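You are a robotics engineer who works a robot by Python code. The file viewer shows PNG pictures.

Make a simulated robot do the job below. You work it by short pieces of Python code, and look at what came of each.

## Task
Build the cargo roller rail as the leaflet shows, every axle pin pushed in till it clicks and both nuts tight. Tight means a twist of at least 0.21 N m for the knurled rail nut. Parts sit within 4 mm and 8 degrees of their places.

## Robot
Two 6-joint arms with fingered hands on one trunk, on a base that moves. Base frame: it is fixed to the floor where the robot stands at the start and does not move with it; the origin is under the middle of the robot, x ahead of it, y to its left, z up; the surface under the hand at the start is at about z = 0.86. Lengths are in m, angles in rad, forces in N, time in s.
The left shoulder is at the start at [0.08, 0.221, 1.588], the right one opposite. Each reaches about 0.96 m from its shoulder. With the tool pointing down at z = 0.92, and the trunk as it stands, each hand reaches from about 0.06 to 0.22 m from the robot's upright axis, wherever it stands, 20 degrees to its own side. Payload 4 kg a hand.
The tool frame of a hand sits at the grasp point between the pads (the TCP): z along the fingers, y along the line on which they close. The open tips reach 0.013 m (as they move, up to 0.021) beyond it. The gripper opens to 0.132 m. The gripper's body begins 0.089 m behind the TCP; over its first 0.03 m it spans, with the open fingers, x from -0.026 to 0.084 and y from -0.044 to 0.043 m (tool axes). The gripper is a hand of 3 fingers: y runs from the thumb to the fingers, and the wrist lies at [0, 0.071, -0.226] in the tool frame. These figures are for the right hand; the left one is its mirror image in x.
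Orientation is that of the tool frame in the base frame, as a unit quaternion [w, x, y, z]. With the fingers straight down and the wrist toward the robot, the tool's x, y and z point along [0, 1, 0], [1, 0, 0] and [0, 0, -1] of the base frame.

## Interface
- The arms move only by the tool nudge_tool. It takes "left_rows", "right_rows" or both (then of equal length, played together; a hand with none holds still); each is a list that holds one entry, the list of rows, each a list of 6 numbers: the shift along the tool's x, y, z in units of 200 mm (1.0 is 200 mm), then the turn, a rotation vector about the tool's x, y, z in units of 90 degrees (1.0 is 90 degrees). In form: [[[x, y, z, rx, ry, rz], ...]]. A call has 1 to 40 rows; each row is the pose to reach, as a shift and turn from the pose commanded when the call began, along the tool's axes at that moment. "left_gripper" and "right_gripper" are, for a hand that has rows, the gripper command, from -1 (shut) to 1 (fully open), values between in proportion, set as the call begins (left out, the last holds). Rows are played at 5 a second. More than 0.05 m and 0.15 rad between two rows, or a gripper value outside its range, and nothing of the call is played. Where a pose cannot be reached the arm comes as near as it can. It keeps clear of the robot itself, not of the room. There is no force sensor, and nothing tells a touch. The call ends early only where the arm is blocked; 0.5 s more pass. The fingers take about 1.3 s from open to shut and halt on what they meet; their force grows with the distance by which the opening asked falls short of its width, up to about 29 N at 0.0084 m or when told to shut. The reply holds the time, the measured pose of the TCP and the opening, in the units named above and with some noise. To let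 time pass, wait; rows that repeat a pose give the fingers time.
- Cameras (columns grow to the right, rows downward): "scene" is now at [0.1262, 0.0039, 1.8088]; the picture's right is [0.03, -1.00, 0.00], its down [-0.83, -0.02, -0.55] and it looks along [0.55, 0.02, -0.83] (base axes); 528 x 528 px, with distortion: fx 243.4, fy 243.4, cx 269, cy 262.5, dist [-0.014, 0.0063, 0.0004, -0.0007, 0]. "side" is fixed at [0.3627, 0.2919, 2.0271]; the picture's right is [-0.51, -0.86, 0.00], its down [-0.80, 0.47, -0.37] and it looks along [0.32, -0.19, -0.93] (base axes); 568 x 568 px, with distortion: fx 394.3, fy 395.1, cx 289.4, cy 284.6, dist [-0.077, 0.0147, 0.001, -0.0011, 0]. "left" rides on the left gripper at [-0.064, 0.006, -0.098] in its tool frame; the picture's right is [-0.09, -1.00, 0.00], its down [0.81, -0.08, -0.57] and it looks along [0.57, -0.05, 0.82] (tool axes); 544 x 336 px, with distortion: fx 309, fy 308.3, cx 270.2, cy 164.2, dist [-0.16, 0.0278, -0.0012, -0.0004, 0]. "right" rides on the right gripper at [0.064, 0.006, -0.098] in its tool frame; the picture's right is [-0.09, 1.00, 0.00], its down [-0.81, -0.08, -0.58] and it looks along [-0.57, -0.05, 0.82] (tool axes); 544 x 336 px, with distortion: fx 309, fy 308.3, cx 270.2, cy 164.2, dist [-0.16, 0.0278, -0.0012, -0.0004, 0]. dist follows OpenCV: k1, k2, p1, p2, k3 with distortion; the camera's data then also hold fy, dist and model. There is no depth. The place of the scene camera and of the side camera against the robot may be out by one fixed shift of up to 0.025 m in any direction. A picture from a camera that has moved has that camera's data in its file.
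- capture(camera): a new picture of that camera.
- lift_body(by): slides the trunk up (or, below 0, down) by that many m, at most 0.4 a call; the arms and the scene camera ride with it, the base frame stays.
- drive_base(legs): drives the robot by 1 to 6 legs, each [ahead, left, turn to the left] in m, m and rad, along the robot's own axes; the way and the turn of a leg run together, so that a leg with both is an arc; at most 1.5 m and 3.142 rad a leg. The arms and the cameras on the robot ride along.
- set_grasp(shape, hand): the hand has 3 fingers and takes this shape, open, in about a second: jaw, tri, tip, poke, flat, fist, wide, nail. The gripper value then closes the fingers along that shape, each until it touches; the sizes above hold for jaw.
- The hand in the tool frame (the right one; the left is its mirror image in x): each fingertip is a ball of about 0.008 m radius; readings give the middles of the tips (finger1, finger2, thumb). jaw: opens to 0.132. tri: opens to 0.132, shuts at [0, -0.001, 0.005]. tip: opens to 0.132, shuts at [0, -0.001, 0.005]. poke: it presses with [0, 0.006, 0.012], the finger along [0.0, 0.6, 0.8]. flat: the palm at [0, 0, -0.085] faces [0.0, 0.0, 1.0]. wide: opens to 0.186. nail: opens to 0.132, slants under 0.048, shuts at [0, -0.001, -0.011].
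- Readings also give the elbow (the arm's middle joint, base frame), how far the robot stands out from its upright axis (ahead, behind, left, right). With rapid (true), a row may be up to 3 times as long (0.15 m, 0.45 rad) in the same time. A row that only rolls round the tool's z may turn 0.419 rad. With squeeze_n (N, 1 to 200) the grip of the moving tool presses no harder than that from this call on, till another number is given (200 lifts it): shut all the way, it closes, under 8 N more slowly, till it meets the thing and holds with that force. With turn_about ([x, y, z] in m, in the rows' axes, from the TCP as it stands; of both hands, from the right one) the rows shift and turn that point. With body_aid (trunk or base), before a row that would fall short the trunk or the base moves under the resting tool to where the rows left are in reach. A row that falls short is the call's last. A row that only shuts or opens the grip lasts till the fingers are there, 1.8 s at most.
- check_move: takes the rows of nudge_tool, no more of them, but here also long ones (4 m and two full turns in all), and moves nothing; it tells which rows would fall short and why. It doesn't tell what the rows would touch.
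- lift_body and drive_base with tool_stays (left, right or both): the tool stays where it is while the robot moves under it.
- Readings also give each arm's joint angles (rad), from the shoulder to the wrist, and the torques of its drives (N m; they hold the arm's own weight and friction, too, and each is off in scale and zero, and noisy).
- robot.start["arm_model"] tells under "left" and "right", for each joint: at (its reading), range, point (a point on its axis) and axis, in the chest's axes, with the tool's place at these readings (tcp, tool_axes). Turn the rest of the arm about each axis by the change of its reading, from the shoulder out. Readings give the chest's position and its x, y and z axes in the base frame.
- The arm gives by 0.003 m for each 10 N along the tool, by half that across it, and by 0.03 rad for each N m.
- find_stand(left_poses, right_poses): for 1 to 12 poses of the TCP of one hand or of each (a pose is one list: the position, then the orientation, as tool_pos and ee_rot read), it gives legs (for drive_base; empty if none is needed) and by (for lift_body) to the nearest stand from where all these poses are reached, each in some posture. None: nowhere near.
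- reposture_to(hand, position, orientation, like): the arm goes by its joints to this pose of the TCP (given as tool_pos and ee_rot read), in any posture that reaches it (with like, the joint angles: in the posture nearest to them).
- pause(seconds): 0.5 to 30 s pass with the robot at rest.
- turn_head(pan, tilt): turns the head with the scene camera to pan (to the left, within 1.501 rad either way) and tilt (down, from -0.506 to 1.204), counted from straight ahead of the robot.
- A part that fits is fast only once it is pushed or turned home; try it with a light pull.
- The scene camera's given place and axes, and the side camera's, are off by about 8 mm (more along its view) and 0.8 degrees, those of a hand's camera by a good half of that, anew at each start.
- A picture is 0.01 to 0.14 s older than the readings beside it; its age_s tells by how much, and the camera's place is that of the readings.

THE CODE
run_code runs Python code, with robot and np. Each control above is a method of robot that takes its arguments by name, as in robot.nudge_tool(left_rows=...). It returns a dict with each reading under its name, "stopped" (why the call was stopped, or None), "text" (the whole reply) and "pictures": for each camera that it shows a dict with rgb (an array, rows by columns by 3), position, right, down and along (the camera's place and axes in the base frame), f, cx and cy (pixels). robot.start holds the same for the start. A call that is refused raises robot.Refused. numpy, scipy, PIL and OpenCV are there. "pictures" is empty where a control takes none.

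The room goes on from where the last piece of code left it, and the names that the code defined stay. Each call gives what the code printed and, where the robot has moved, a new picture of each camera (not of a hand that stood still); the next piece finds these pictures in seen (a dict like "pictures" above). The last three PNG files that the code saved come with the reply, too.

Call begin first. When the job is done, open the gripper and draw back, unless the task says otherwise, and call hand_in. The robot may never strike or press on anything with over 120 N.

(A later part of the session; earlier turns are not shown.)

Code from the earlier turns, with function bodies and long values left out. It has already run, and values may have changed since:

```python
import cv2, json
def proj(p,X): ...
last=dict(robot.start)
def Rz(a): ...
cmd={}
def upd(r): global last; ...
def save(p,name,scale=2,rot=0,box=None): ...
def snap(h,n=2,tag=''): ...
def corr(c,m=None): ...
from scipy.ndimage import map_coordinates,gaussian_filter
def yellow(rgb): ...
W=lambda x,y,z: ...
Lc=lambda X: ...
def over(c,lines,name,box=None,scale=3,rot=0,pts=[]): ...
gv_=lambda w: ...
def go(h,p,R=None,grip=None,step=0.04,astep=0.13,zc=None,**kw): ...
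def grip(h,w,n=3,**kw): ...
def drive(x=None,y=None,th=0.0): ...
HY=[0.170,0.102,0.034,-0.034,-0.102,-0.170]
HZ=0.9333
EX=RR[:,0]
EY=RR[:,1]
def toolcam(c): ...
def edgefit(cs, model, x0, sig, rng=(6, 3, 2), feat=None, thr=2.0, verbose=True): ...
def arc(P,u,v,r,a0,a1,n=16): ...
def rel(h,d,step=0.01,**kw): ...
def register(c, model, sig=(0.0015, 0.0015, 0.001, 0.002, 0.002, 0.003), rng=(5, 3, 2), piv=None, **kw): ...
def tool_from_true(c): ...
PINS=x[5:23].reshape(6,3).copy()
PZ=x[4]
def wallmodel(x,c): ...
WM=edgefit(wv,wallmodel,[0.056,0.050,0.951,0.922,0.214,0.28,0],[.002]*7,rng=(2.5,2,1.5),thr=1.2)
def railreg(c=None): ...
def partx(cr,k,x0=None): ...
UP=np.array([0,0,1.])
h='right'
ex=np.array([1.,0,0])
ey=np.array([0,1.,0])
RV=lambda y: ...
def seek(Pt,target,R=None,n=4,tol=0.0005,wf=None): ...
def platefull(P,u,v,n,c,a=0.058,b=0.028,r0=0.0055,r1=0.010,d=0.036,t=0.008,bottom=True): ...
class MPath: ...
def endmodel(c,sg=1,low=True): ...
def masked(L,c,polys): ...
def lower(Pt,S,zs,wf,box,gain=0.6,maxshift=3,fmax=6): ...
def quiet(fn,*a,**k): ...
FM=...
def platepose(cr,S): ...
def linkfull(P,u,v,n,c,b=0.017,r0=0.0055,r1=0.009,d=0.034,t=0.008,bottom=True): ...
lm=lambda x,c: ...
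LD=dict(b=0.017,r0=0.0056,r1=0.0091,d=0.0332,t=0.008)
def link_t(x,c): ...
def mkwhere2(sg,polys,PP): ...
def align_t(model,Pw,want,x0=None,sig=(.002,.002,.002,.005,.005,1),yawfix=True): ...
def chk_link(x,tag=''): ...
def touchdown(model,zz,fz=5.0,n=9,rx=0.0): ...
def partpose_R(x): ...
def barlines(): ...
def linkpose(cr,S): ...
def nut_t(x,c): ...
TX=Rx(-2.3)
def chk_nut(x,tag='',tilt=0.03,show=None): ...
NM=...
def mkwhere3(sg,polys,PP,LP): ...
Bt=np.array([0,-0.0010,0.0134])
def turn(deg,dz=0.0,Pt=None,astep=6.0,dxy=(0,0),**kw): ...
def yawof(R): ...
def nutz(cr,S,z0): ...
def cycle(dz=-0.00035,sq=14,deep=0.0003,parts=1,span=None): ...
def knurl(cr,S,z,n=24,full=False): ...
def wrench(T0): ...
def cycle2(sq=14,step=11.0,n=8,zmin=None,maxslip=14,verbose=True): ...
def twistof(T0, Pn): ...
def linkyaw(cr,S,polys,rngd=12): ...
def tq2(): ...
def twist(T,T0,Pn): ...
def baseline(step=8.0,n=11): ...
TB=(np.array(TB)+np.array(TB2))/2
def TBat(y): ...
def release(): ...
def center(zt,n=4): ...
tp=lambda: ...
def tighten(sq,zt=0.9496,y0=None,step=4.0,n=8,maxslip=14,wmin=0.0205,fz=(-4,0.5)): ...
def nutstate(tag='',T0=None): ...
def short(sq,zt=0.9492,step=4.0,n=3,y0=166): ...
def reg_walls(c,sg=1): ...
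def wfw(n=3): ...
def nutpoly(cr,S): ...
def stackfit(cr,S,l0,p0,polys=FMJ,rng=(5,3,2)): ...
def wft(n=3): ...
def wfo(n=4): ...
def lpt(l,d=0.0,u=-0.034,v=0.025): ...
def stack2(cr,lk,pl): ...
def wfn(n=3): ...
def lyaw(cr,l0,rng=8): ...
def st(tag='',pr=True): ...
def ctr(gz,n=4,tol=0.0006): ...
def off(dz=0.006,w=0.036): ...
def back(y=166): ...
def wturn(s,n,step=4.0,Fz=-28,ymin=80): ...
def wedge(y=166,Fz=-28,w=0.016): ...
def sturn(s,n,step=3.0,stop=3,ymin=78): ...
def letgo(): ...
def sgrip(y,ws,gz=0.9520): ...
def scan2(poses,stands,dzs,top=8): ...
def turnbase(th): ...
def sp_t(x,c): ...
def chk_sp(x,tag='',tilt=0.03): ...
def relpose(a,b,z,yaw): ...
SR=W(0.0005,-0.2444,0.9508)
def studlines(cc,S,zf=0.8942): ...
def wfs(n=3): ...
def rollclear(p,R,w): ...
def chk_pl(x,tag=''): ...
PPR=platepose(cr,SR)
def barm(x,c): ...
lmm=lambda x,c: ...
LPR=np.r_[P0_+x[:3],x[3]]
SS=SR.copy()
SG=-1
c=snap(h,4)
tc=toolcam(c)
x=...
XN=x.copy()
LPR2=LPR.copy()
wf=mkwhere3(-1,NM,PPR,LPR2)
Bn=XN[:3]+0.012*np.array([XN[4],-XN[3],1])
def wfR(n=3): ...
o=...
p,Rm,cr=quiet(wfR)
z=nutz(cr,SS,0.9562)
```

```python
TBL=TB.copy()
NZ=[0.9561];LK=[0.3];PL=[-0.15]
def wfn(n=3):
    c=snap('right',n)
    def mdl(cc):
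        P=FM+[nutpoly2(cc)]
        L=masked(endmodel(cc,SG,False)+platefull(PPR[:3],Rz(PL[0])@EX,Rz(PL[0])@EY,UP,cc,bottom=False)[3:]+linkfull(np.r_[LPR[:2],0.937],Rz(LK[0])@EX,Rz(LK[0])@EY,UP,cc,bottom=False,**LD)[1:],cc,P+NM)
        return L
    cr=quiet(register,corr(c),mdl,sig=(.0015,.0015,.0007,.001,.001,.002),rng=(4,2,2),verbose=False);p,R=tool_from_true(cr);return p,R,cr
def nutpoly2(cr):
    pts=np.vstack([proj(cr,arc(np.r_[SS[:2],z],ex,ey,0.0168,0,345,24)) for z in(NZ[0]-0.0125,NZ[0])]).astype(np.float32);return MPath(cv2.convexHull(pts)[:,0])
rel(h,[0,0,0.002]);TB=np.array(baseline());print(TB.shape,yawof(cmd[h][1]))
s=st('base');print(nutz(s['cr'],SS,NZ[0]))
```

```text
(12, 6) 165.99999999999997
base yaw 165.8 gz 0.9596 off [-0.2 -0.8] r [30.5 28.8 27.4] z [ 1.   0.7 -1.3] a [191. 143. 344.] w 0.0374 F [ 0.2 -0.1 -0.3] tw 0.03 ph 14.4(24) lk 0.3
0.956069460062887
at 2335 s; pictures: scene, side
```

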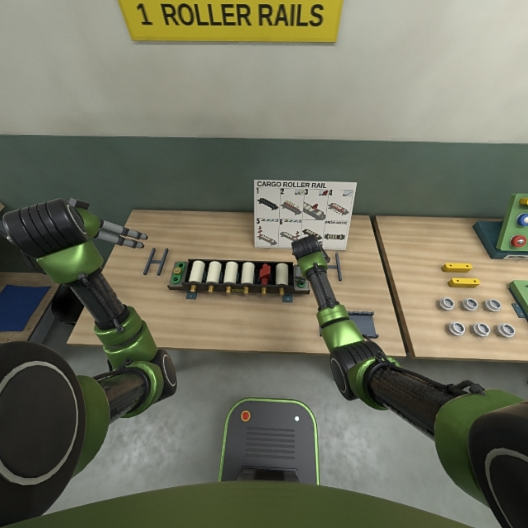

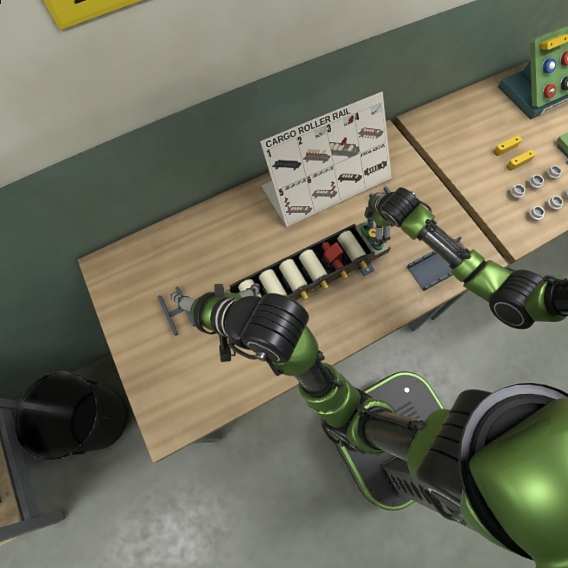

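```python
PW=Bt+[0,0.0019,0];GZMIN=0.9518
def rundown(w=0.019,parts=2,span=88,deep=0.0003):
    gz=max(NZ[0]-deep,GZMIN);grip(h,0.034,1,squeeze_n=200) if last['right_grip_width']>0.0372 else None
    for i in range(4):
        upd(robot.pause(seconds=0.5));p,Rm,cr=wfn(2);e=np.r_[SS[:2],gz-0.012]-(p+Rm@PW)
        if (np.linalg.norm(e[:2])<0.0006 and abs(e[2])<0.0006) or i==3: break
        if e[2]<-0.0025: e[2]+=0.0008
        go(h,cmd[h][0]+0.85*e,step=0.004)
    grip(h,w,4,squeeze_n=200);tw=[];Fs=[]
    for k in range(parts):
        turn(-span/parts,dz=(-0.0006 if gz>GZMIN+0.0005 else 0)/parts,Pt=PW);s=st(pr=False);tw.append(round(float(s['tw']),2));Fs.append(np.round(s['F'],1).tolist())
        if s['tw']<-0.15: break
    z_=np.round(s['z'],1);gze=s['B'][2]+0.012
    go(h,cmd[h][0]+[0,0,0.001],grip=gv_(0.034));grip(h,0.034,1);rel(h,[0,0,max(0.001,0.957-gze)],step=0.004)
    back(166);s=st(pr=False);z=nutz(s['cr'],SS,NZ[0]-0.0003);NZ[0]=z;LPR[3]=LK[0]
    print('nut top %.4f ph %.1f'%(z,s['ph']),'tw',tw,'F',Fs,'tips z',z_,'gz %.4f'%gze,'link %.1f'%LK[0]);return s,tw
for k in range(4): s,tw=rundown()
save(s['cr'],'a.png',4,box=(150,60,400,220))
```

```text
nut top 0.9559 ph 0.3 tw [-0.08, -0.1] F [[0.9, 2.6, 3.1], [-0.5, 3.0, 3.6]] tips z [-4.7 -2.4 -2.7] gz 0.9551 link -0.2
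nut top 0.9556 ph 4.8 tw [-0.07, -0.06] F [[1.8, 2.2, 3.2], [5.0, 2.0, 0.3]] tips z [-5.1 -3.2 -4. ] gz 0.9547 link -0.2
nut top 0.9550 ph 10.1 tw [-0.04, 0.01] F [[1.2, 2.3, 0.9], [1.8, 0.4, 1.1]] tips z [-4.9 -5.1 -5.3] gz 0.9529 link 0.3
nut top 0.9549 ph 0.3 tw [-0.05, -0.05] F [[0.0, -0.4, 0.8], [0.7, -0.2, 0.7]] tips z [-4.3 -2.7 -3. ] gz 0.9542 link -0.2
at 2405 s; pictures: scene, side, a.png
```

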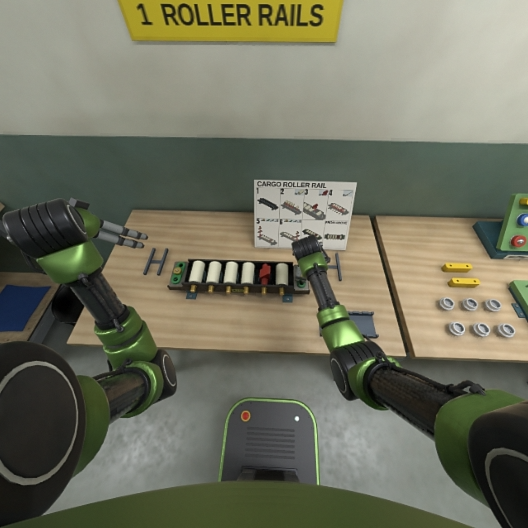

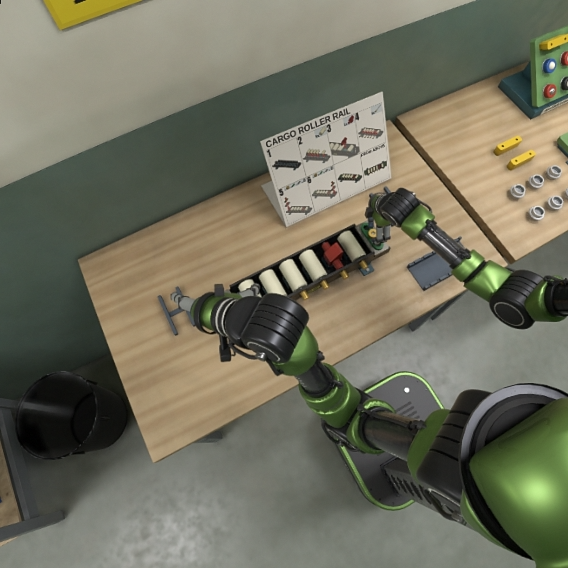

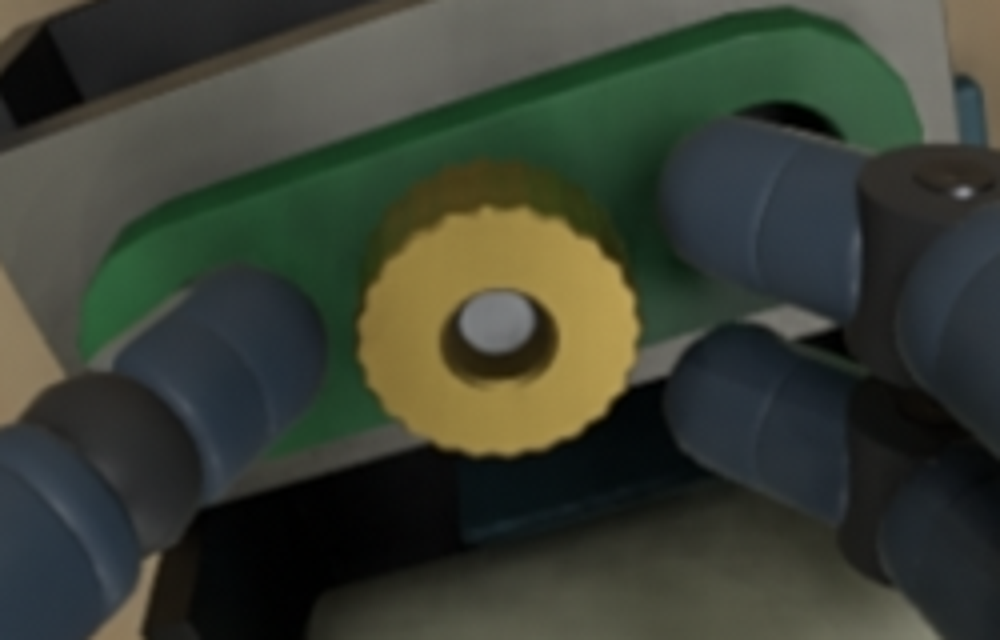

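```python
GZMIN=0.9525
for k in range(8):
    s,tw=rundown(deep=-0.0008)
    if abs(LK[0])>3 or min(tw)<-0.15: break
```

```text
nut top 0.9542 ph 4.0 tw [-0.07, -0.03] F [[-0.2, -0.7, 0.5], [-2.5, 0.3, 0.7]] tips z [-3.8 -3.4 -2.7] gz 0.9539 link 0.3
nut top 0.9542 ph 5.9 tw [-0.06, -0.01] F [[0.9, -0.5, 1.3], [1.2, 0.3, 1.1]] tips z [-4.3 -3.5 -2.2] gz 0.9536 link -0.2
nut top 0.9538 ph 7.3 tw [-0.06, -0.03] F [[1.3, 1.9, 1.2], [1.4, 2.6, 1.0]] tips z [-2.8 -3.3 -3.9] gz 0.9531 link -0.2
nut top 0.9535 ph 8.4 tw [-0.07, -0.02] F [[0.8, -0.1, -1.3], [0.6, -0.2, 0.5]] tips z [-3.  -2.1 -3.6] gz 0.9530 link -0.2
nut top 0.9532 ph 9.0 tw [-0.07, -0.08] F [[0.3, 2.6, 0.6], [0.3, 3.4, 0.7]] tips z [-2.  -1.6 -1.3] gz 0.9537 link -0.2
nut top 0.9527 ph 10.9 tw [-0.04, -0.06] F [[0.9, 0.0, 0.4], [-1.8, 0.6, 0.7]] tips z [-3.4 -3.7 -3. ] gz 0.9527 link -0.2
nut top 0.9521 ph 11.2 tw [-0.04, -0.04] F [[1.5, -0.4, 1.3], [2.2, -0.1, 0.6]] tips z [-1.7 -2.6 -2.3] gz 0.9527 link 0.3
nut top 0.9521 ph 12.5 tw [-0.03, -0.04] F [[-1.6, -0.3, 3.3], [1.5, 2.4, 3.2]] tips z [-2.2 -3.3 -2.4] gz 0.9519 link -0.2
at 2533 s; pictures: scene, side
```

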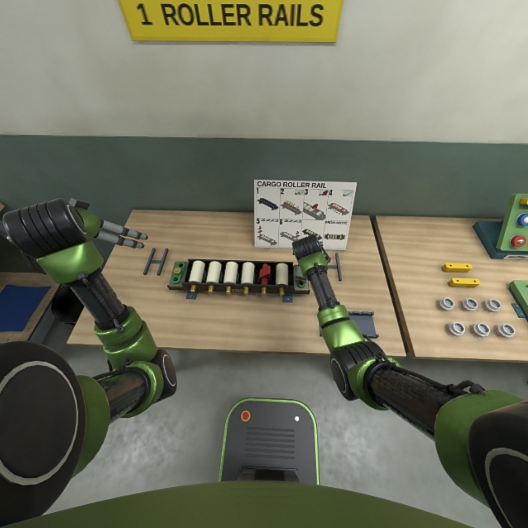

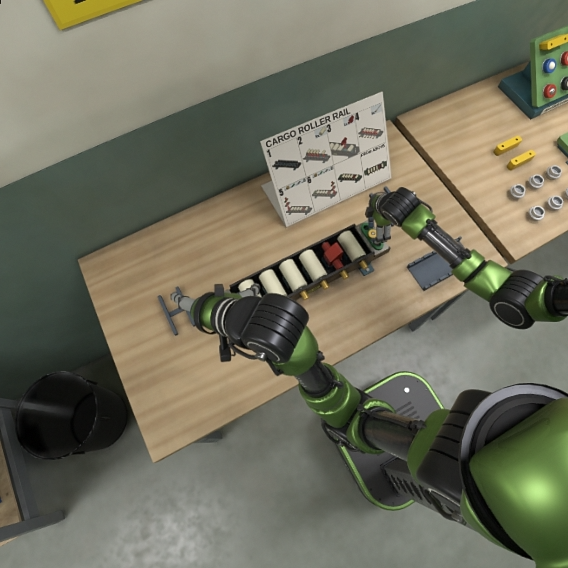

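```python
GZMIN=0.9523
for k in range(4):
    s,tw=rundown(deep=-0.0008,parts=3)
    if abs(LK[0])>3 or min(tw)<-0.15: break
save(s['cr'],'a.png',4,box=(150,60,400,220))
```

```text
nut top 0.9550 ph 1.3 tw [0.03, -0.04, -0.07] F [[0.5, 2.3, 0.8], [0.9, 2.3, 2.6], [-0.6, 3.7, 2.0]] tips z [-2.9 -3.5 -3.1] gz 0.9518 link -0.2
nut top 0.9510 ph 2.7 tw [-0.04, -0.05, -0.05] F [[-1.5, -0.5, -7.1], [0.1, 0.8, -9.2], [-1.2, 3.2, -8.1]] tips z [1.6 1.6 3.1] gz 0.9590 link 0.3
nut top 0.9505 ph 9.8 tw [-0.0, -0.03, -0.06] F [[-0.3, 2.6, 3.0], [0.7, 2.5, 2.9], [-0.4, 3.5, 4.4]] tips z [-2.  -0.9 -1.8] gz 0.9518 link 0.3
nut top 0.9502 ph 2.8 tw [-0.01, -0.04, -0.14] F [[-0.5, -0.3, 1.6], [0.0, 1.3, 2.8], [-1.6, 2.3, 3.9]] tips z [-1.2 -1.7 -2.1] gz 0.9508 link -0.2
at 2600 s; pictures: scene, side, a.png
```

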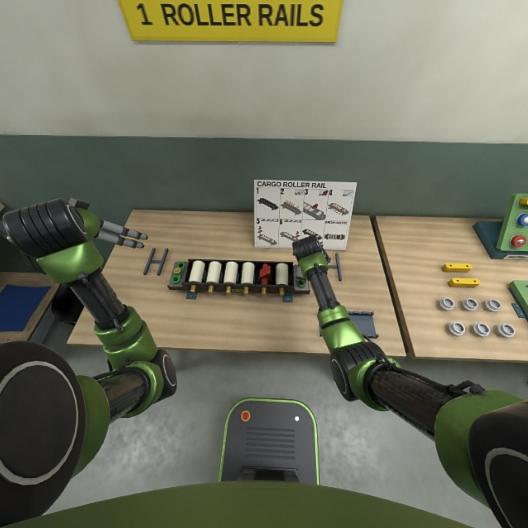

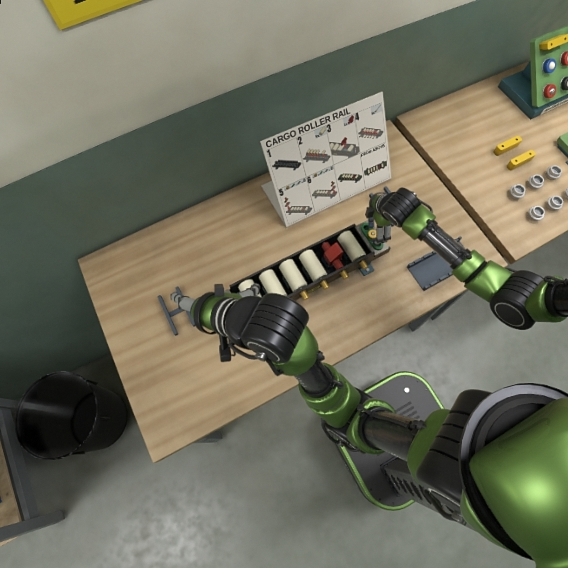

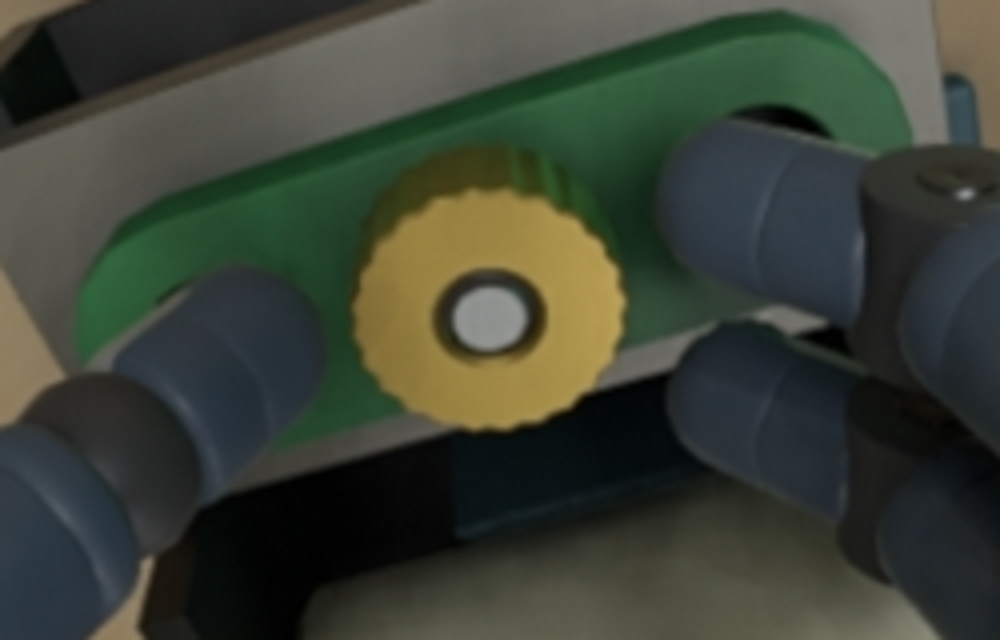

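```python
s=sgrip(166,(0.0225,0.019),0.9522);s,t=sturn(s,17,step=5.0,stop=3)
```

```text
open yaw 166.0 gz 0.9518 off [ 2.  -0.8] r [25.4 26.7 27. ] z [-0.5 -1.7 -1.4] a [195. 141. 345.] w 0.0353 F [ 0.3 -0.1 -0.7] tw 0.04 ph 2.5(24) lk -0.2
w22.5 yaw 166.0 gz 0.9518 off [ 1.9 -0.8] r [21.7 20.5 21.5] z [-1.1 -1.4 -2. ] a [200. 130. 344.] w 0.0231 F [ 0.6  0.1 -0.4] tw -0.04 ph 2.5(23) lk -0.2
w19.0 yaw 166.0 gz 0.9514 off [ 2.  -0.8] r [19.9 20.6 21.4] z [-2.4 -2.  -0.9] a [206. 130. 344.] w 0.0234 F [0.2 0.1 0.7] tw 0.02 ph 2.4(23) lk 0.3
turn yaw 161.0 gz 0.9513 off [ 2.  -0.6] r [19.6 20.9 21.4] z [-2.5 -2.1 -0.9] a [200. 125. 340.] w 0.0233 F [0.5 0.1 0.3] tw -0.15 ph 0.7(19) lk -1.7
turn yaw 156.0 gz 0.9513 off [ 2.  -0.8] r [19.6 21.7 21.4] z [-2.5 -2.3 -0.9] a [195. 121. 336.] w 0.0233 F [0.6 0.2 1. ] tw -0.16 ph 11.3(16) lk -1.7
turn yaw 151.2 gz 0.9515 off [ 1.8 -0.8] r [19.6 21.8 21.3] z [-2.3 -2.1 -0.8] a [189. 116. 331.] w 0.0233 F [0.6 2.1 2.2] tw -0.14 ph 7.0(17) lk -1.7
turn yaw 146.2 gz 0.9515 off [ 1.7 -0.9] r [19.7 21.9 21.2] z [-2.2 -2.  -0.8] a [184. 112. 326.] w 0.0233 F [0.7 2.8 3. ] tw -0.18 ph 2.6(17) lk -1.7
turn yaw 141.5 gz 0.9514 off [ 1.8 -0.9] r [19.5 21.9 21.2] z [-2.4 -2.2 -0.9] a [179. 106. 322.] w 0.0233 F [1.3 3.4 1.3] tw -0.24 ph 0.5(16) lk -1.7
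turn yaw 136.1 gz 0.9516 off [ 1.5 -1.1] r [19.7 22.  21.1] z [-2.2 -2.  -0.6] a [174. 101. 316.] w 0.0231 F [-1.8  3.1  3.4] tw -0.25 ph 10.1(16) lk -1.7
turn yaw 131.5 gz 0.9520 off [ 1.5 -1.4] r [19.6 21.8 20.4] z [-1.8 -1.6 -1.8] a [170.  97. 311.] w 0.0218 F [0.8 0.9 2.7] tw -0.30 ph 8.3(15) lk -1.2
turn yaw 126.3 gz 0.9515 off [-0.1 -2.6] r [21.  21.4 20.7] z [-1.  -0.9 -1.9] a [165.  97. 302.] w 0.0227 F [2.  1.8 0.7] tw -0.20 ph 8.8(17) lk -1.2
turn yaw 121.0 gz 0.9511 off [-0.8 -2.7] r [21.  21.3 19.9] z [-2.6 -1.2 -0.7] a [164.  94. 295.] w 0.0228 F [ 5.3  3.6 -0.2] tw -0.26 ph 8.4(16) lk -1.2
slipping
nut turned -24.0
at 2622 s; pictures: scene, right, side
```

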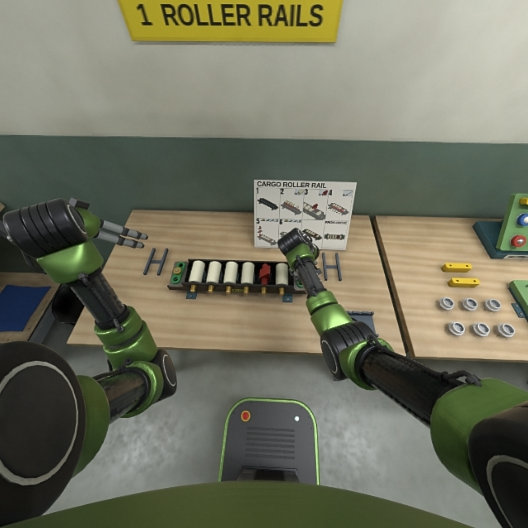

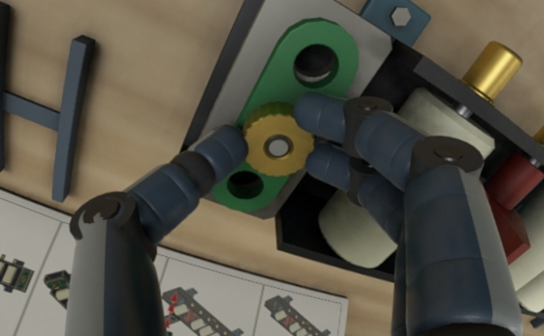

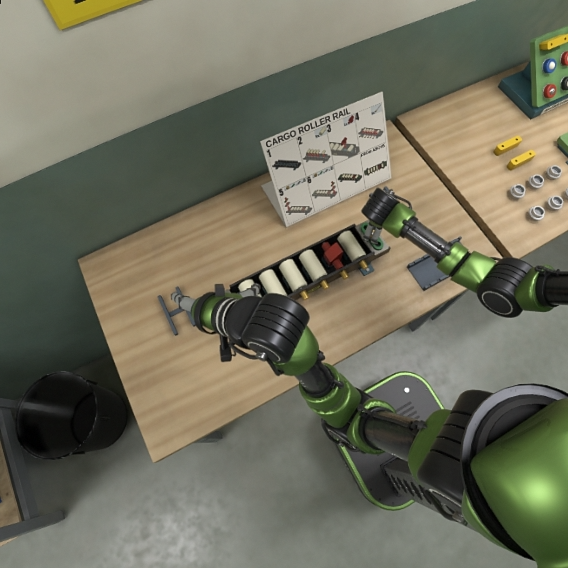

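```python
letgo();s=sgrip(160,(0.0225,0.0155),0.9518)
tws=[]
p,Rm=tool_from_true(s['cr']);Pt=Rm.T@(np.r_[SS[:2],NZ[0]]-p);ph0=s['ph'];tot=0
for k in range(10):
    turn(-3,Pt=Pt);s2=st('turn');d=(s2['ph']-s['ph']+9)%15-9;tot+=d;s=s2;tws.append(s['tw'])
    if k>=4 and (d>-0.6 or s['tw']<-0.39): break
print('nut turned',tot)
```

```text
open yaw 159.9 gz 0.9517 off [ 2.  -0.2] r [26.  26.1 27.3] z [-1.  -1.2 -1.7] a [185. 130. 341.] w 0.0342 F [ 0.3  0.2 -0.1] tw -0.04 ph 8.5(22) lk -1.7
w22.5 yaw 159.9 gz 0.9516 off [ 2.2 -0.2] r [21.9 21.8 21.3] z [-1.4 -1.7 -1.6] a [192. 123. 343.] w 0.0249 F [-0.3 -0.8  1.2] tw -0.03 ph 8.4(21) lk -1.7
w15.5 yaw 160.0 gz 0.9510 off [ 2.6 -0.2] r [19.7 19.8 20.1] z [-1.6 -2.7 -1.5] a [194. 120. 343.] w 0.0248 F [-1.9 -0.6  2.5] tw -0.06 ph 8.2(21) lk -1.7
turn yaw 156.9 gz 0.9511 off [ 2.3 -0.8] r [20.6 19.6 21. ] z [-1.1 -2.7 -1.4] a [192. 119. 336.] w 0.0246 F [-3.   1.4  3.3] tw -0.10 ph 8.3(17) lk -1.7
turn yaw 154.1 gz 0.9510 off [ 2.2 -1. ] r [20.7 19.5 19.8] z [-1.1 -2.7 -1.6] a [190. 116. 335.] w 0.0245 F [0.4 2.7 3. ] tw -0.11 ph 8.4(17) lk -1.7
turn yaw 151.0 gz 0.9508 off [ 2.  -1.1] r [20.8 19.6 19.7] z [-1.2 -2.9 -1.7] a [187. 114. 330.] w 0.0244 F [0.9 2.9 0.6] tw -0.16 ph 8.6(19) lk -1.7
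turn yaw 148.3 gz 0.9508 off [ 1.9 -1.2] r [20.8 19.6 19.7] z [-1.4 -3.  -1.7] a [184. 111. 328.] w 0.0243 F [ 1.4  2.9 -0.2] tw -0.23 ph 8.5(18) lk -1.7
turn yaw 145.2 gz 0.9509 off [ 1.3 -1.6] r [20.  19.5 19.5] z [-1.2 -2.9 -1.5] a [183. 110. 323.] w 0.0240 F [0.3 3.4 0.9] tw -0.26 ph 8.0(20) lk -1.7
nut turned -0.160504199456188
at 2642 s; pictures: scene, right, side
```

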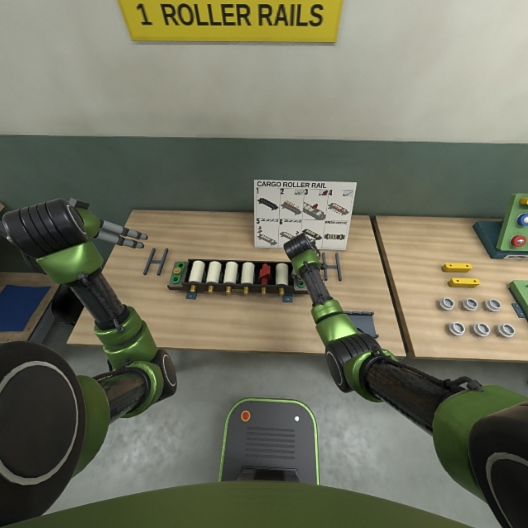

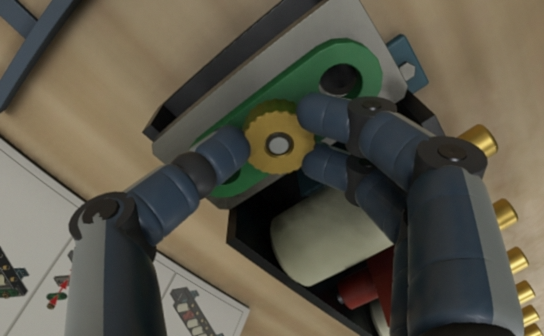

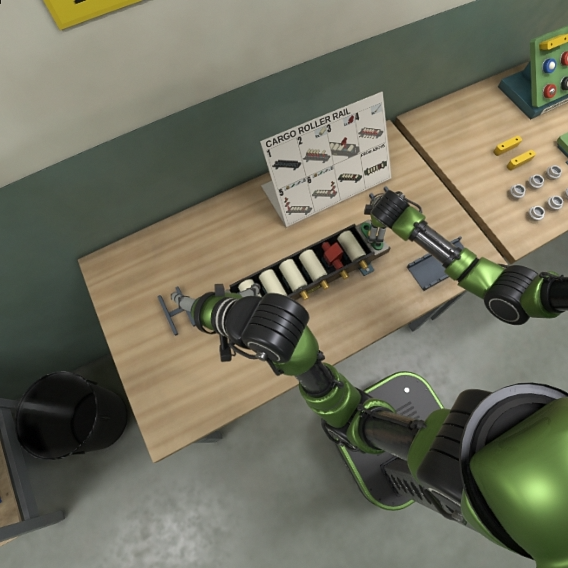

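```python
for k in range(6):
    turn(-3,Pt=Pt);s2=st('turn');d=(s2['ph']-s['ph']+9)%15-9;tot+=d;drop=s2['tw']-s['tw'];s=s2
    p,Rm=tool_from_true(s['cr']);P2=Rm.T@(np.r_[SS[:2],NZ[0]]-p)
    if abs(P2[0]-Pt[0])>0.0025 or s['tw']<-0.38 or drop>0.07: print('stop',np.round((P2-Pt)*1000,1));break
print('nut turned',tot)
```

```text
turn yaw 142.4 gz 0.9509 off [ 1.3 -1.8] r [20.  19.3 19.6] z [-1.2 -2.8 -1.6] a [181. 107. 320.] w 0.0240 F [1.3 3.7 0.3] tw -0.29 ph 6.3(16) lk -1.7
turn yaw 139.4 gz 0.9509 off [ 1.  -1.9] r [20.1 19.3 19.5] z [-1.2 -2.9 -1.6] a [178. 104. 317.] w 0.0240 F [0.9 4.  0.6] tw -0.29 ph 4.0(16) lk -1.7
turn yaw 136.4 gz 0.9508 off [ 1. -2.] r [20.1 19.3 19.5] z [-1.4 -3.  -1.6] a [175. 101. 314.] w 0.0240 F [ 1.4  3.4 -0. ] tw -0.30 ph 1.2(16) lk -1.7
turn yaw 133.4 gz 0.9508 off [ 0.8 -2. ] r [20.2 19.3 19.5] z [-1.4 -3.  -1.7] a [172.  98. 310.] w 0.0244 F [1.  3.5 0.3] tw -0.32 ph 13.8(15) lk -1.7
turn yaw 130.6 gz 0.9508 off [ 0.7 -2. ] r [20.2 19.3 19.5] z [-1.4 -2.9 -1.7] a [169.  96. 308.] w 0.0240 F [1.5 3.4 0.9] tw -0.35 ph 11.1(15) lk -1.7
turn yaw 127.4 gz 0.9507 off [ 0.4 -2.1] r [20.4 19.3 19.4] z [-1.6 -3.1 -1.8] a [166.  93. 304.] w 0.0240 F [1.5 3.1 0.3] tw -0.42 ph 8.9(14) lk -1.7
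stop [-1.7 -0.6 -0.4]
nut turned -14.266034822418357
at 2648 s; pictures: scene, right, side
```

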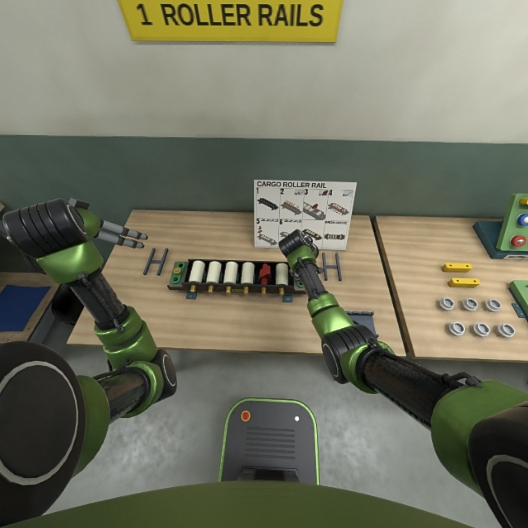

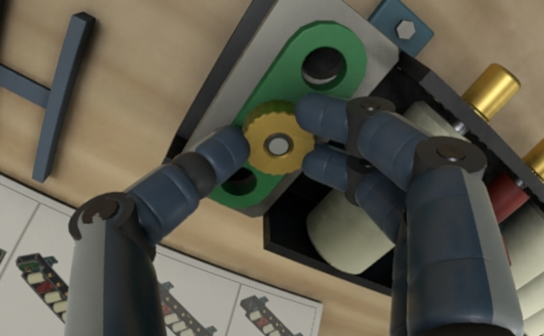

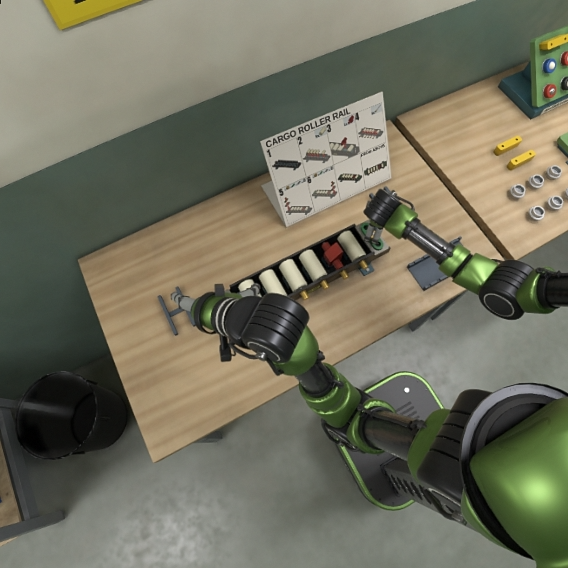

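```python
letgo();s=st('free');rel(h,[0,0,0.008]);grip(h,0.06,3);back(166);s=st('open')
lk,pl=stack2(s['cr'],LK[0],PL[0]);print(lk,pl,nutz(s['cr'],SS,0.950));RIGHTFIN=dict(ph=s['ph'],lk=lk,pl=pl,c=s['cr'])
cr=s['cr']
over(cr,linkfull(np.r_[SS[:2],0.937],Rz(lk)@EX,Rz(lk)@EY,UP,cr,**LD)+platefull(np.r_[SS[:2],0.9286],Rz(pl)@EX,Rz(pl)@EY,UP,cr,bottom=False)[3:]+endmodel(cr,-1,False),'a.png',None,2)
print(PZ if np.size(PZ)<20 else '',np.round(PINS,4) if np.size(PINS)<40 else type(PINS))
```

```text
free yaw 126.9 gz 0.9580 off [ 1.5 -1.8] r [25.6 26.3 27.8] z [4.5 5.2 3.6] a [152.  99. 305.] w 0.0328 F [-0.3  0.2  0.3] tw -0.05 ph 9.5(18) lk -1.7
open yaw 165.7 gz 0.9676 off [ 1.5 -1.4] r [38.7 38.8 40.6] z [15.  15.6 13.6] a [186. 149. 345.] w 0.0593 F [ 0.3  0.  -0.5] tw 0.07 ph 9.4(28) lk -1.7
-0.3082822472636546 -0.44142876002354403 0.9501005912334543
0.8855482917181481 [[ 0.5037 -0.283  -1.6975]
 [ 0.5023 -0.3191 -1.8217]
 [ 0.5011 -0.3556 -1.7283]
 [ 0.5    -0.392  -1.7329]
 [ 0.4988 -0.4283 -1.8024]
 [ 0.4976 -0.4644 -1.9999]]
at 2656 s; pictures: scene, right, side, a.png
```

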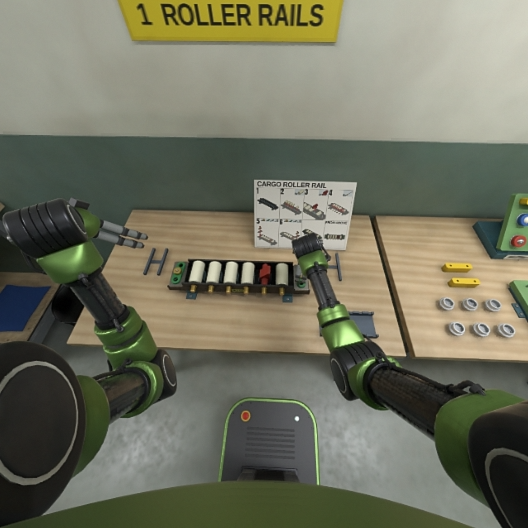

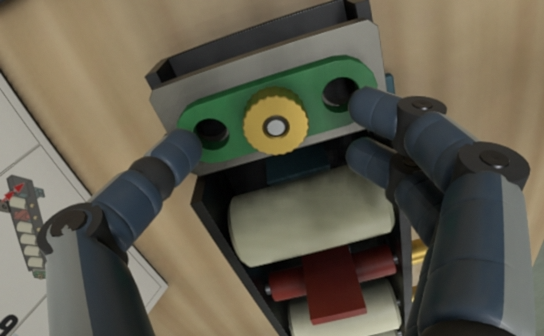

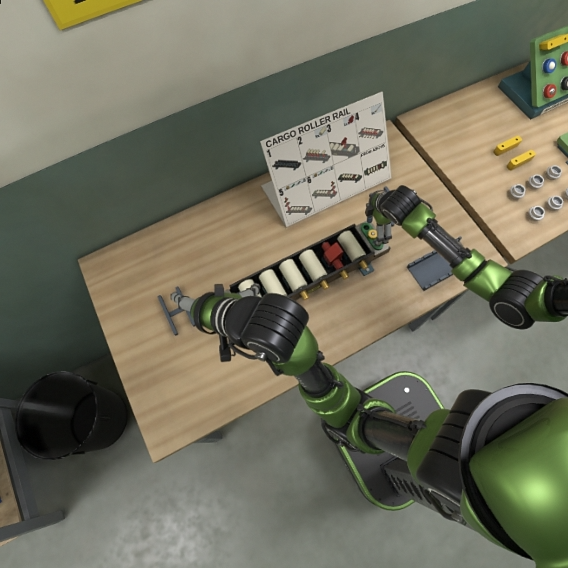

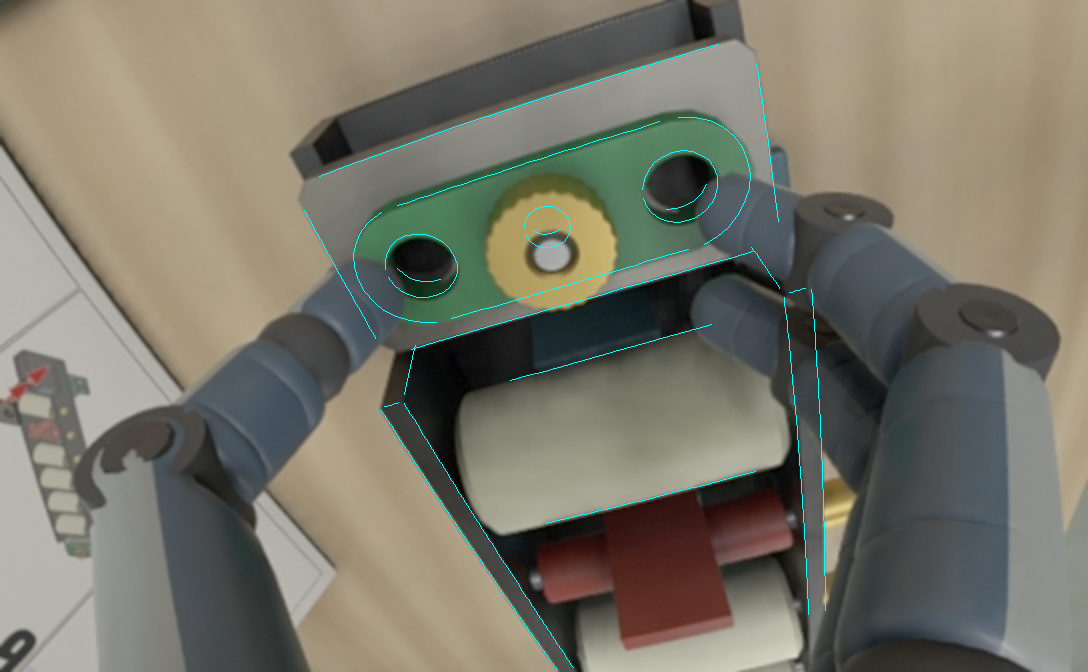

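```python
rel(h,[0,0,0.08],step=0.03,grip=1.0)
drive(0.12,0.22)
views=[]
for k in range(6):
    go(h,W(0.005,HY[k],1.055),RV(100),zc=1.02) if k else go(h,W(0.005,HY[k],1.055),RV(100),zc=1.02)
    upd(robot.pause(seconds=0.6));cr=quiet(railreg,snap(h,3));x,Ls=partx(cr,k);views.append((cr,Ls));print('slot',k+1,'x %.1f mm'%(x*1000))
over(views[1][0],views[1][1]+wallmodel(WM,views[1][0]),'a.png',None,2)
over(views[4][0],views[4][1]+wallmodel(WM,views[4][0]),'b.png',None,2)
```

```text
drive None [0.1199, 0.2172, -0.035] [0.1232, 0.2165, 1.5571]
slot 1 x 1.4 mm
slot 2 x 1.0 mm
slot 3 x 1.8 mm
slot 4 x 1.2 mm
slot 5 x -1.0 mm
slot 6 x 1.2 mm
at 2672 s; pictures: scene, right, left, side, a.png, b.png
```

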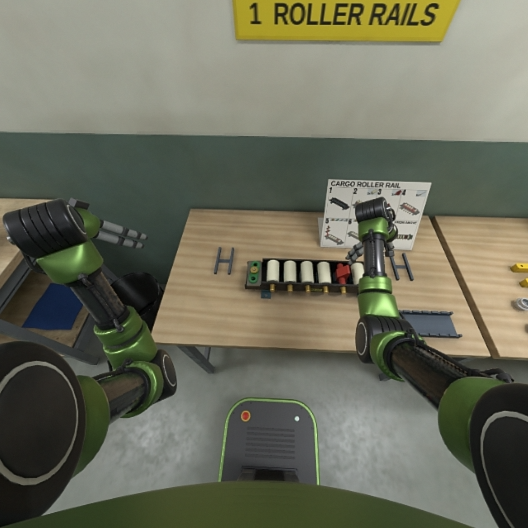

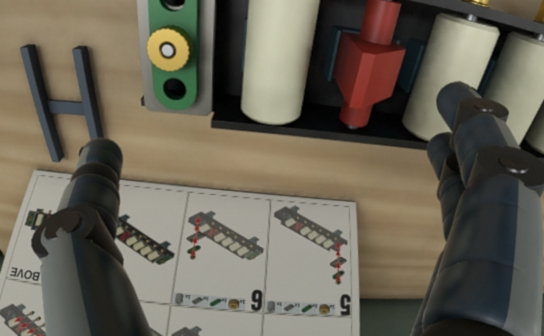

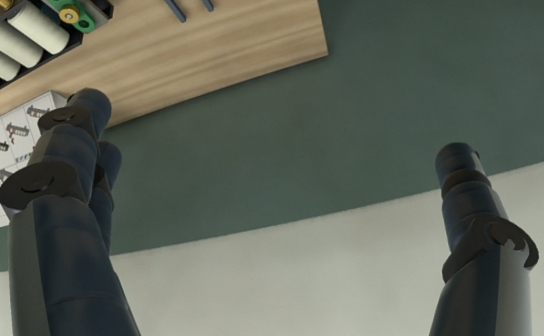

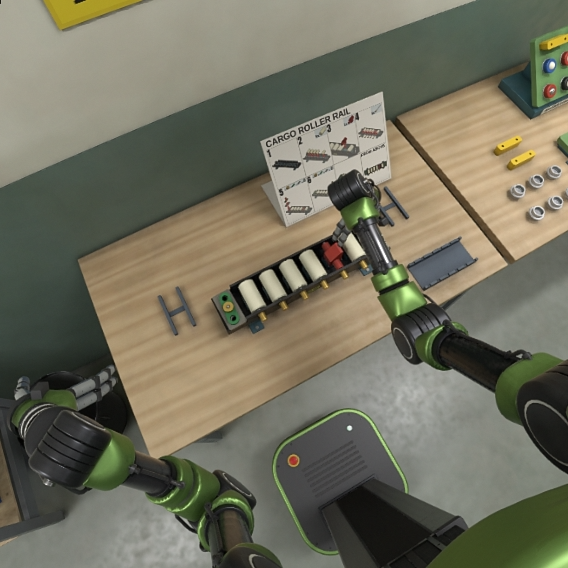

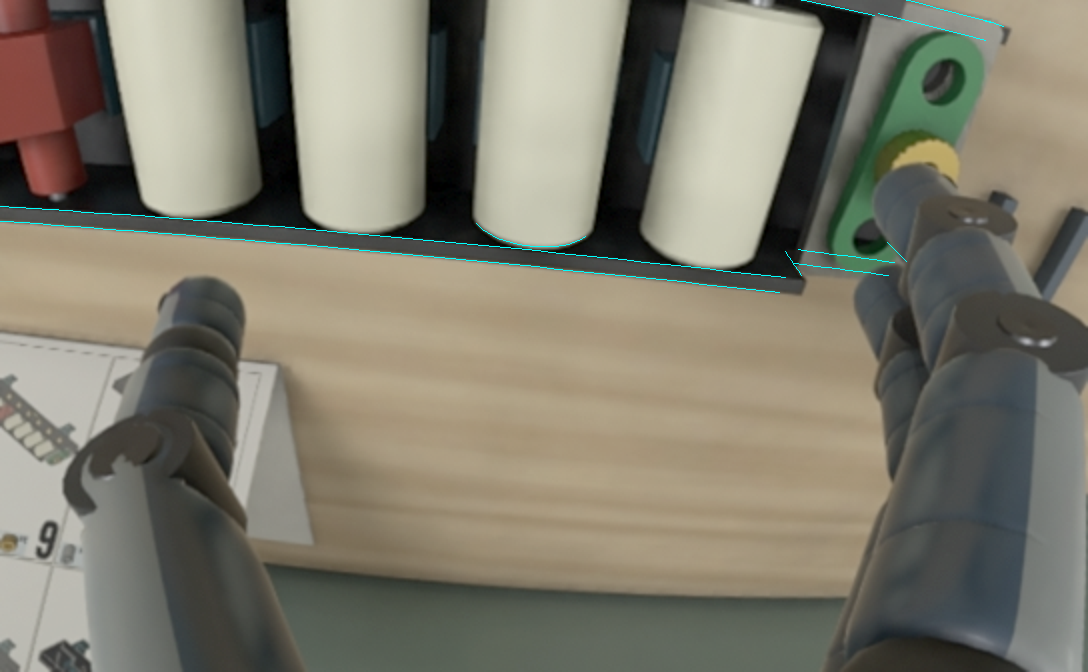

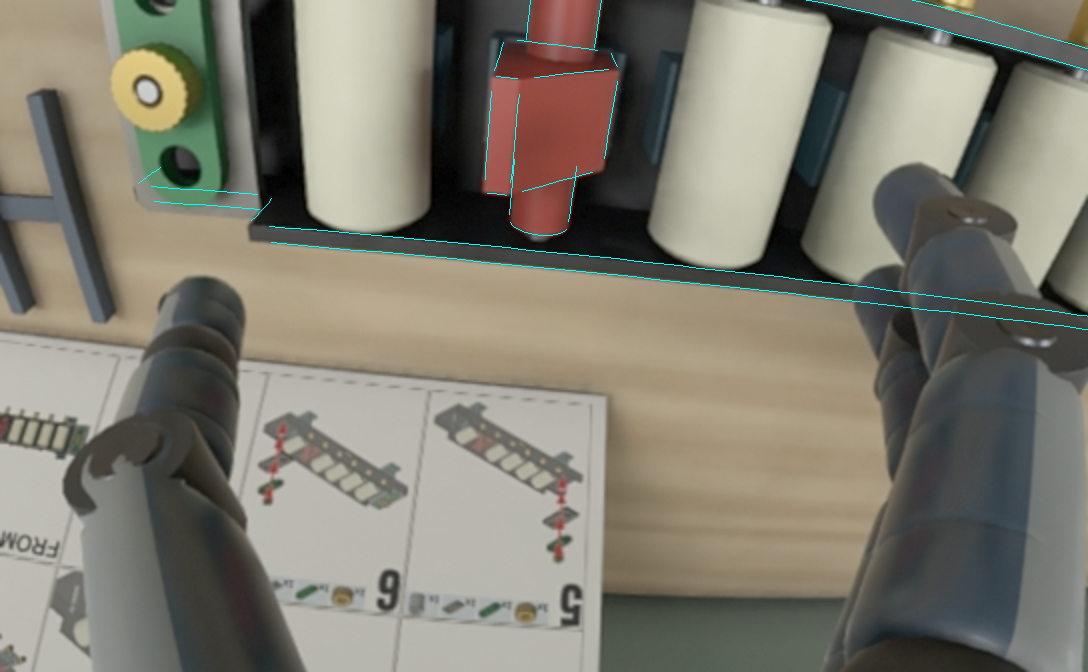

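```python
from PIL import Image
def crop(cr,P,r=0.02,s=6):
    uv=proj(cr,np.array([P]))[0];k=int(r*309/np.linalg.norm(P-cr['position']))+6
    a=Image.fromarray(cr['rgb']).crop((int(uv[0])-k,int(uv[1])-k,int(uv[0])+k,int(uv[1])+k)).resize((260,260),Image.BICUBIC);return np.array(a)
heads=[];tips_=[];HV=[]
for k in range(5,-1,-1):
    go(h,W(-0.066,HY[k]-0.02,1.03),RV(150),zc=1.01);upd(robot.pause(seconds=0.6));cr=quiet(railreg,snap(h,3));HV.append(cr);heads.append(crop(cr,W(-0.066,HY[k],HZ)))
for k in range(6):
    go(h,W(0.105,HY[k]-0.02,1.03),RV(150),zc=1.01);upd(robot.pause(seconds=0.6));cr=quiet(railreg,snap(h,3));HV.append(cr);tips_.append(crop(cr,W(0.058,HY[k],HZ)))
im=np.vstack([np.hstack(heads[::-1]),np.hstack(tips_)]);Image.fromarray((255*(im/255.)**0.7).astype(np.uint8)).save('a.png')
save(HV[3],'b.png',2)
```

```text
at 2695 s; pictures: scene, right, side, a.png, b.png
```

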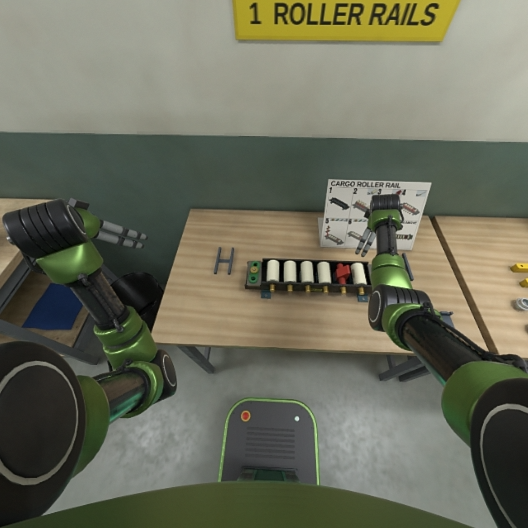

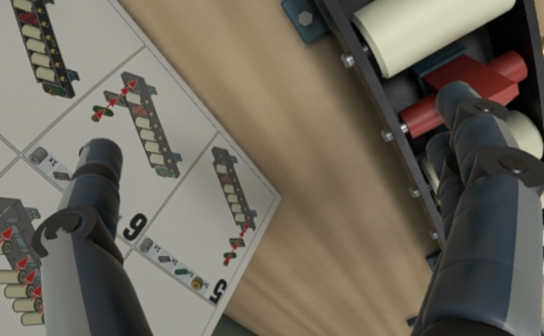

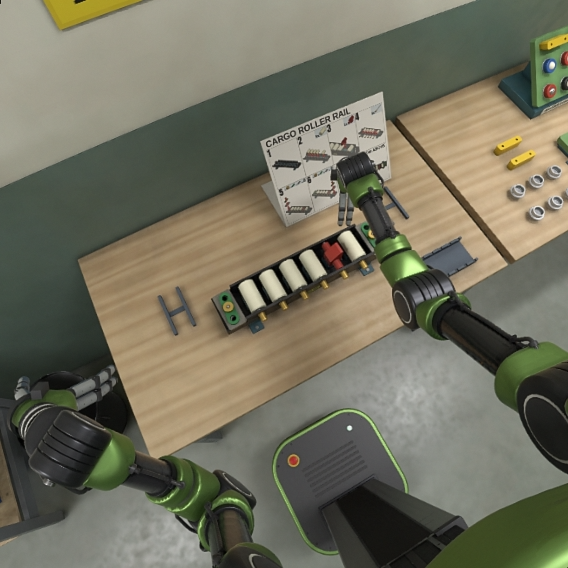

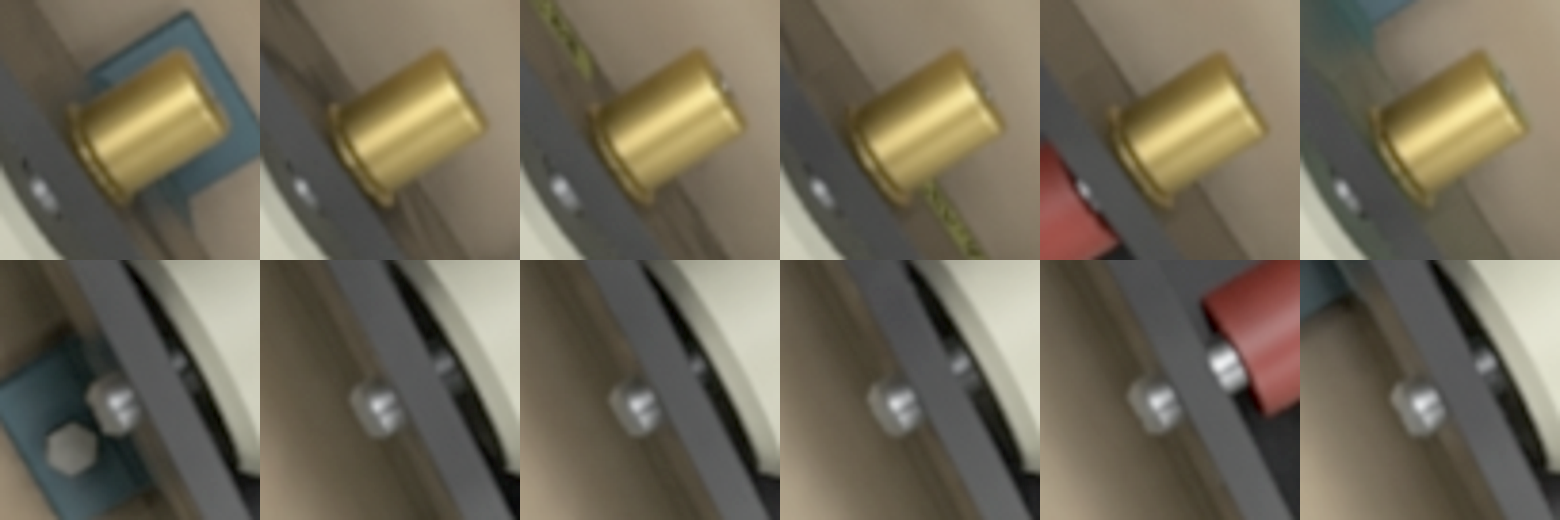

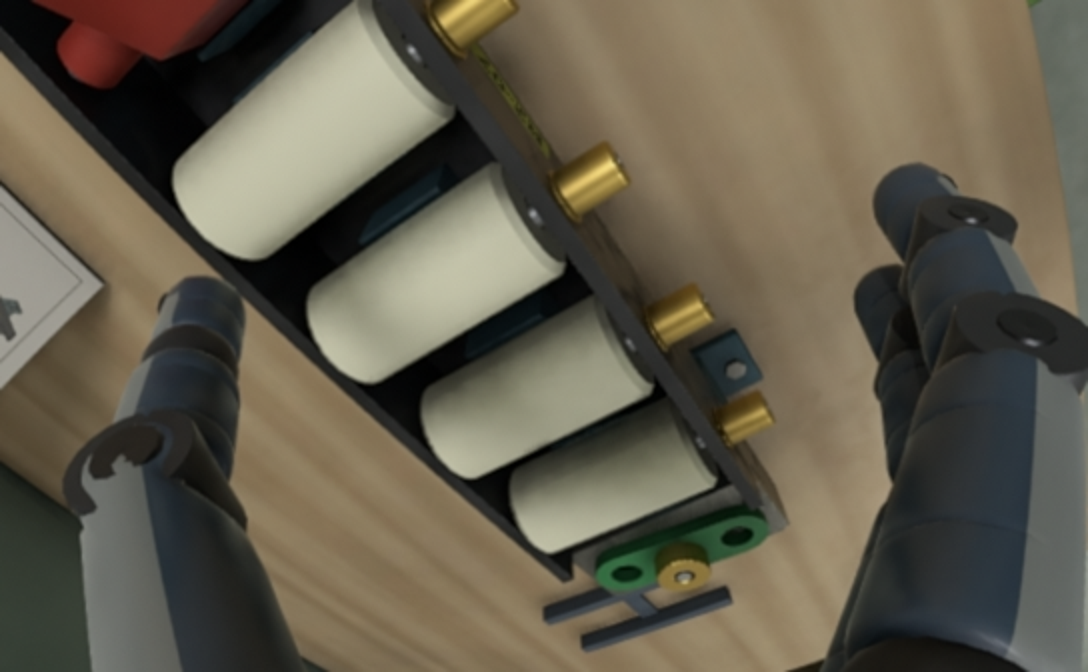

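```python
heads=[];R=RV(150);cam_t=toolcam(HV[0])['position']
for k in range(5,-1,-1):
    C=W(-0.0578,HY[k]-0.045,1.108);go(h,C-R@cam_t,R,zc=0.99);upd(robot.pause(seconds=0.6));cr=quiet(railreg,snap(h,4))
    e=Lc(cr['position'])[0]+0.0578
    if abs(e)>0.0007: rel(h,-EX*e);upd(robot.pause(seconds=0.5));cr=quiet(railreg,snap(h,4))
    us=np.arange(-0.090,-0.045,0.0001);vs=np.arange(-0.016,0.016,0.0001)
    P=np.array([W(u,HY[k]+v,HZ) for u in us for v in vs]);uv=proj(cr,P)
    im=np.stack([map_coordinates(cr['rgb'][...,j].astype(float),[uv[:,1],uv[:,0]],order=3) for j in range(3)],-1).reshape(len(us),len(vs),3)
    heads.append(np.clip(im,0,255)[::-1,::-1]);print(k+1,'camera x %.1f'%(Lc(cr['position'])[0]*1000))
im=np.hstack(heads[::-1]);Image.fromarray((255*(im/255.)**0.7).astype(np.uint8)).save('a.png')
```

```text
6 camera x -57.3
5 camera x -57.7
4 camera x -57.9
3 camera x -57.5
2 camera x -58.0
1 camera x -58.1
at 2709 s; pictures: scene, right, side, a.png
```

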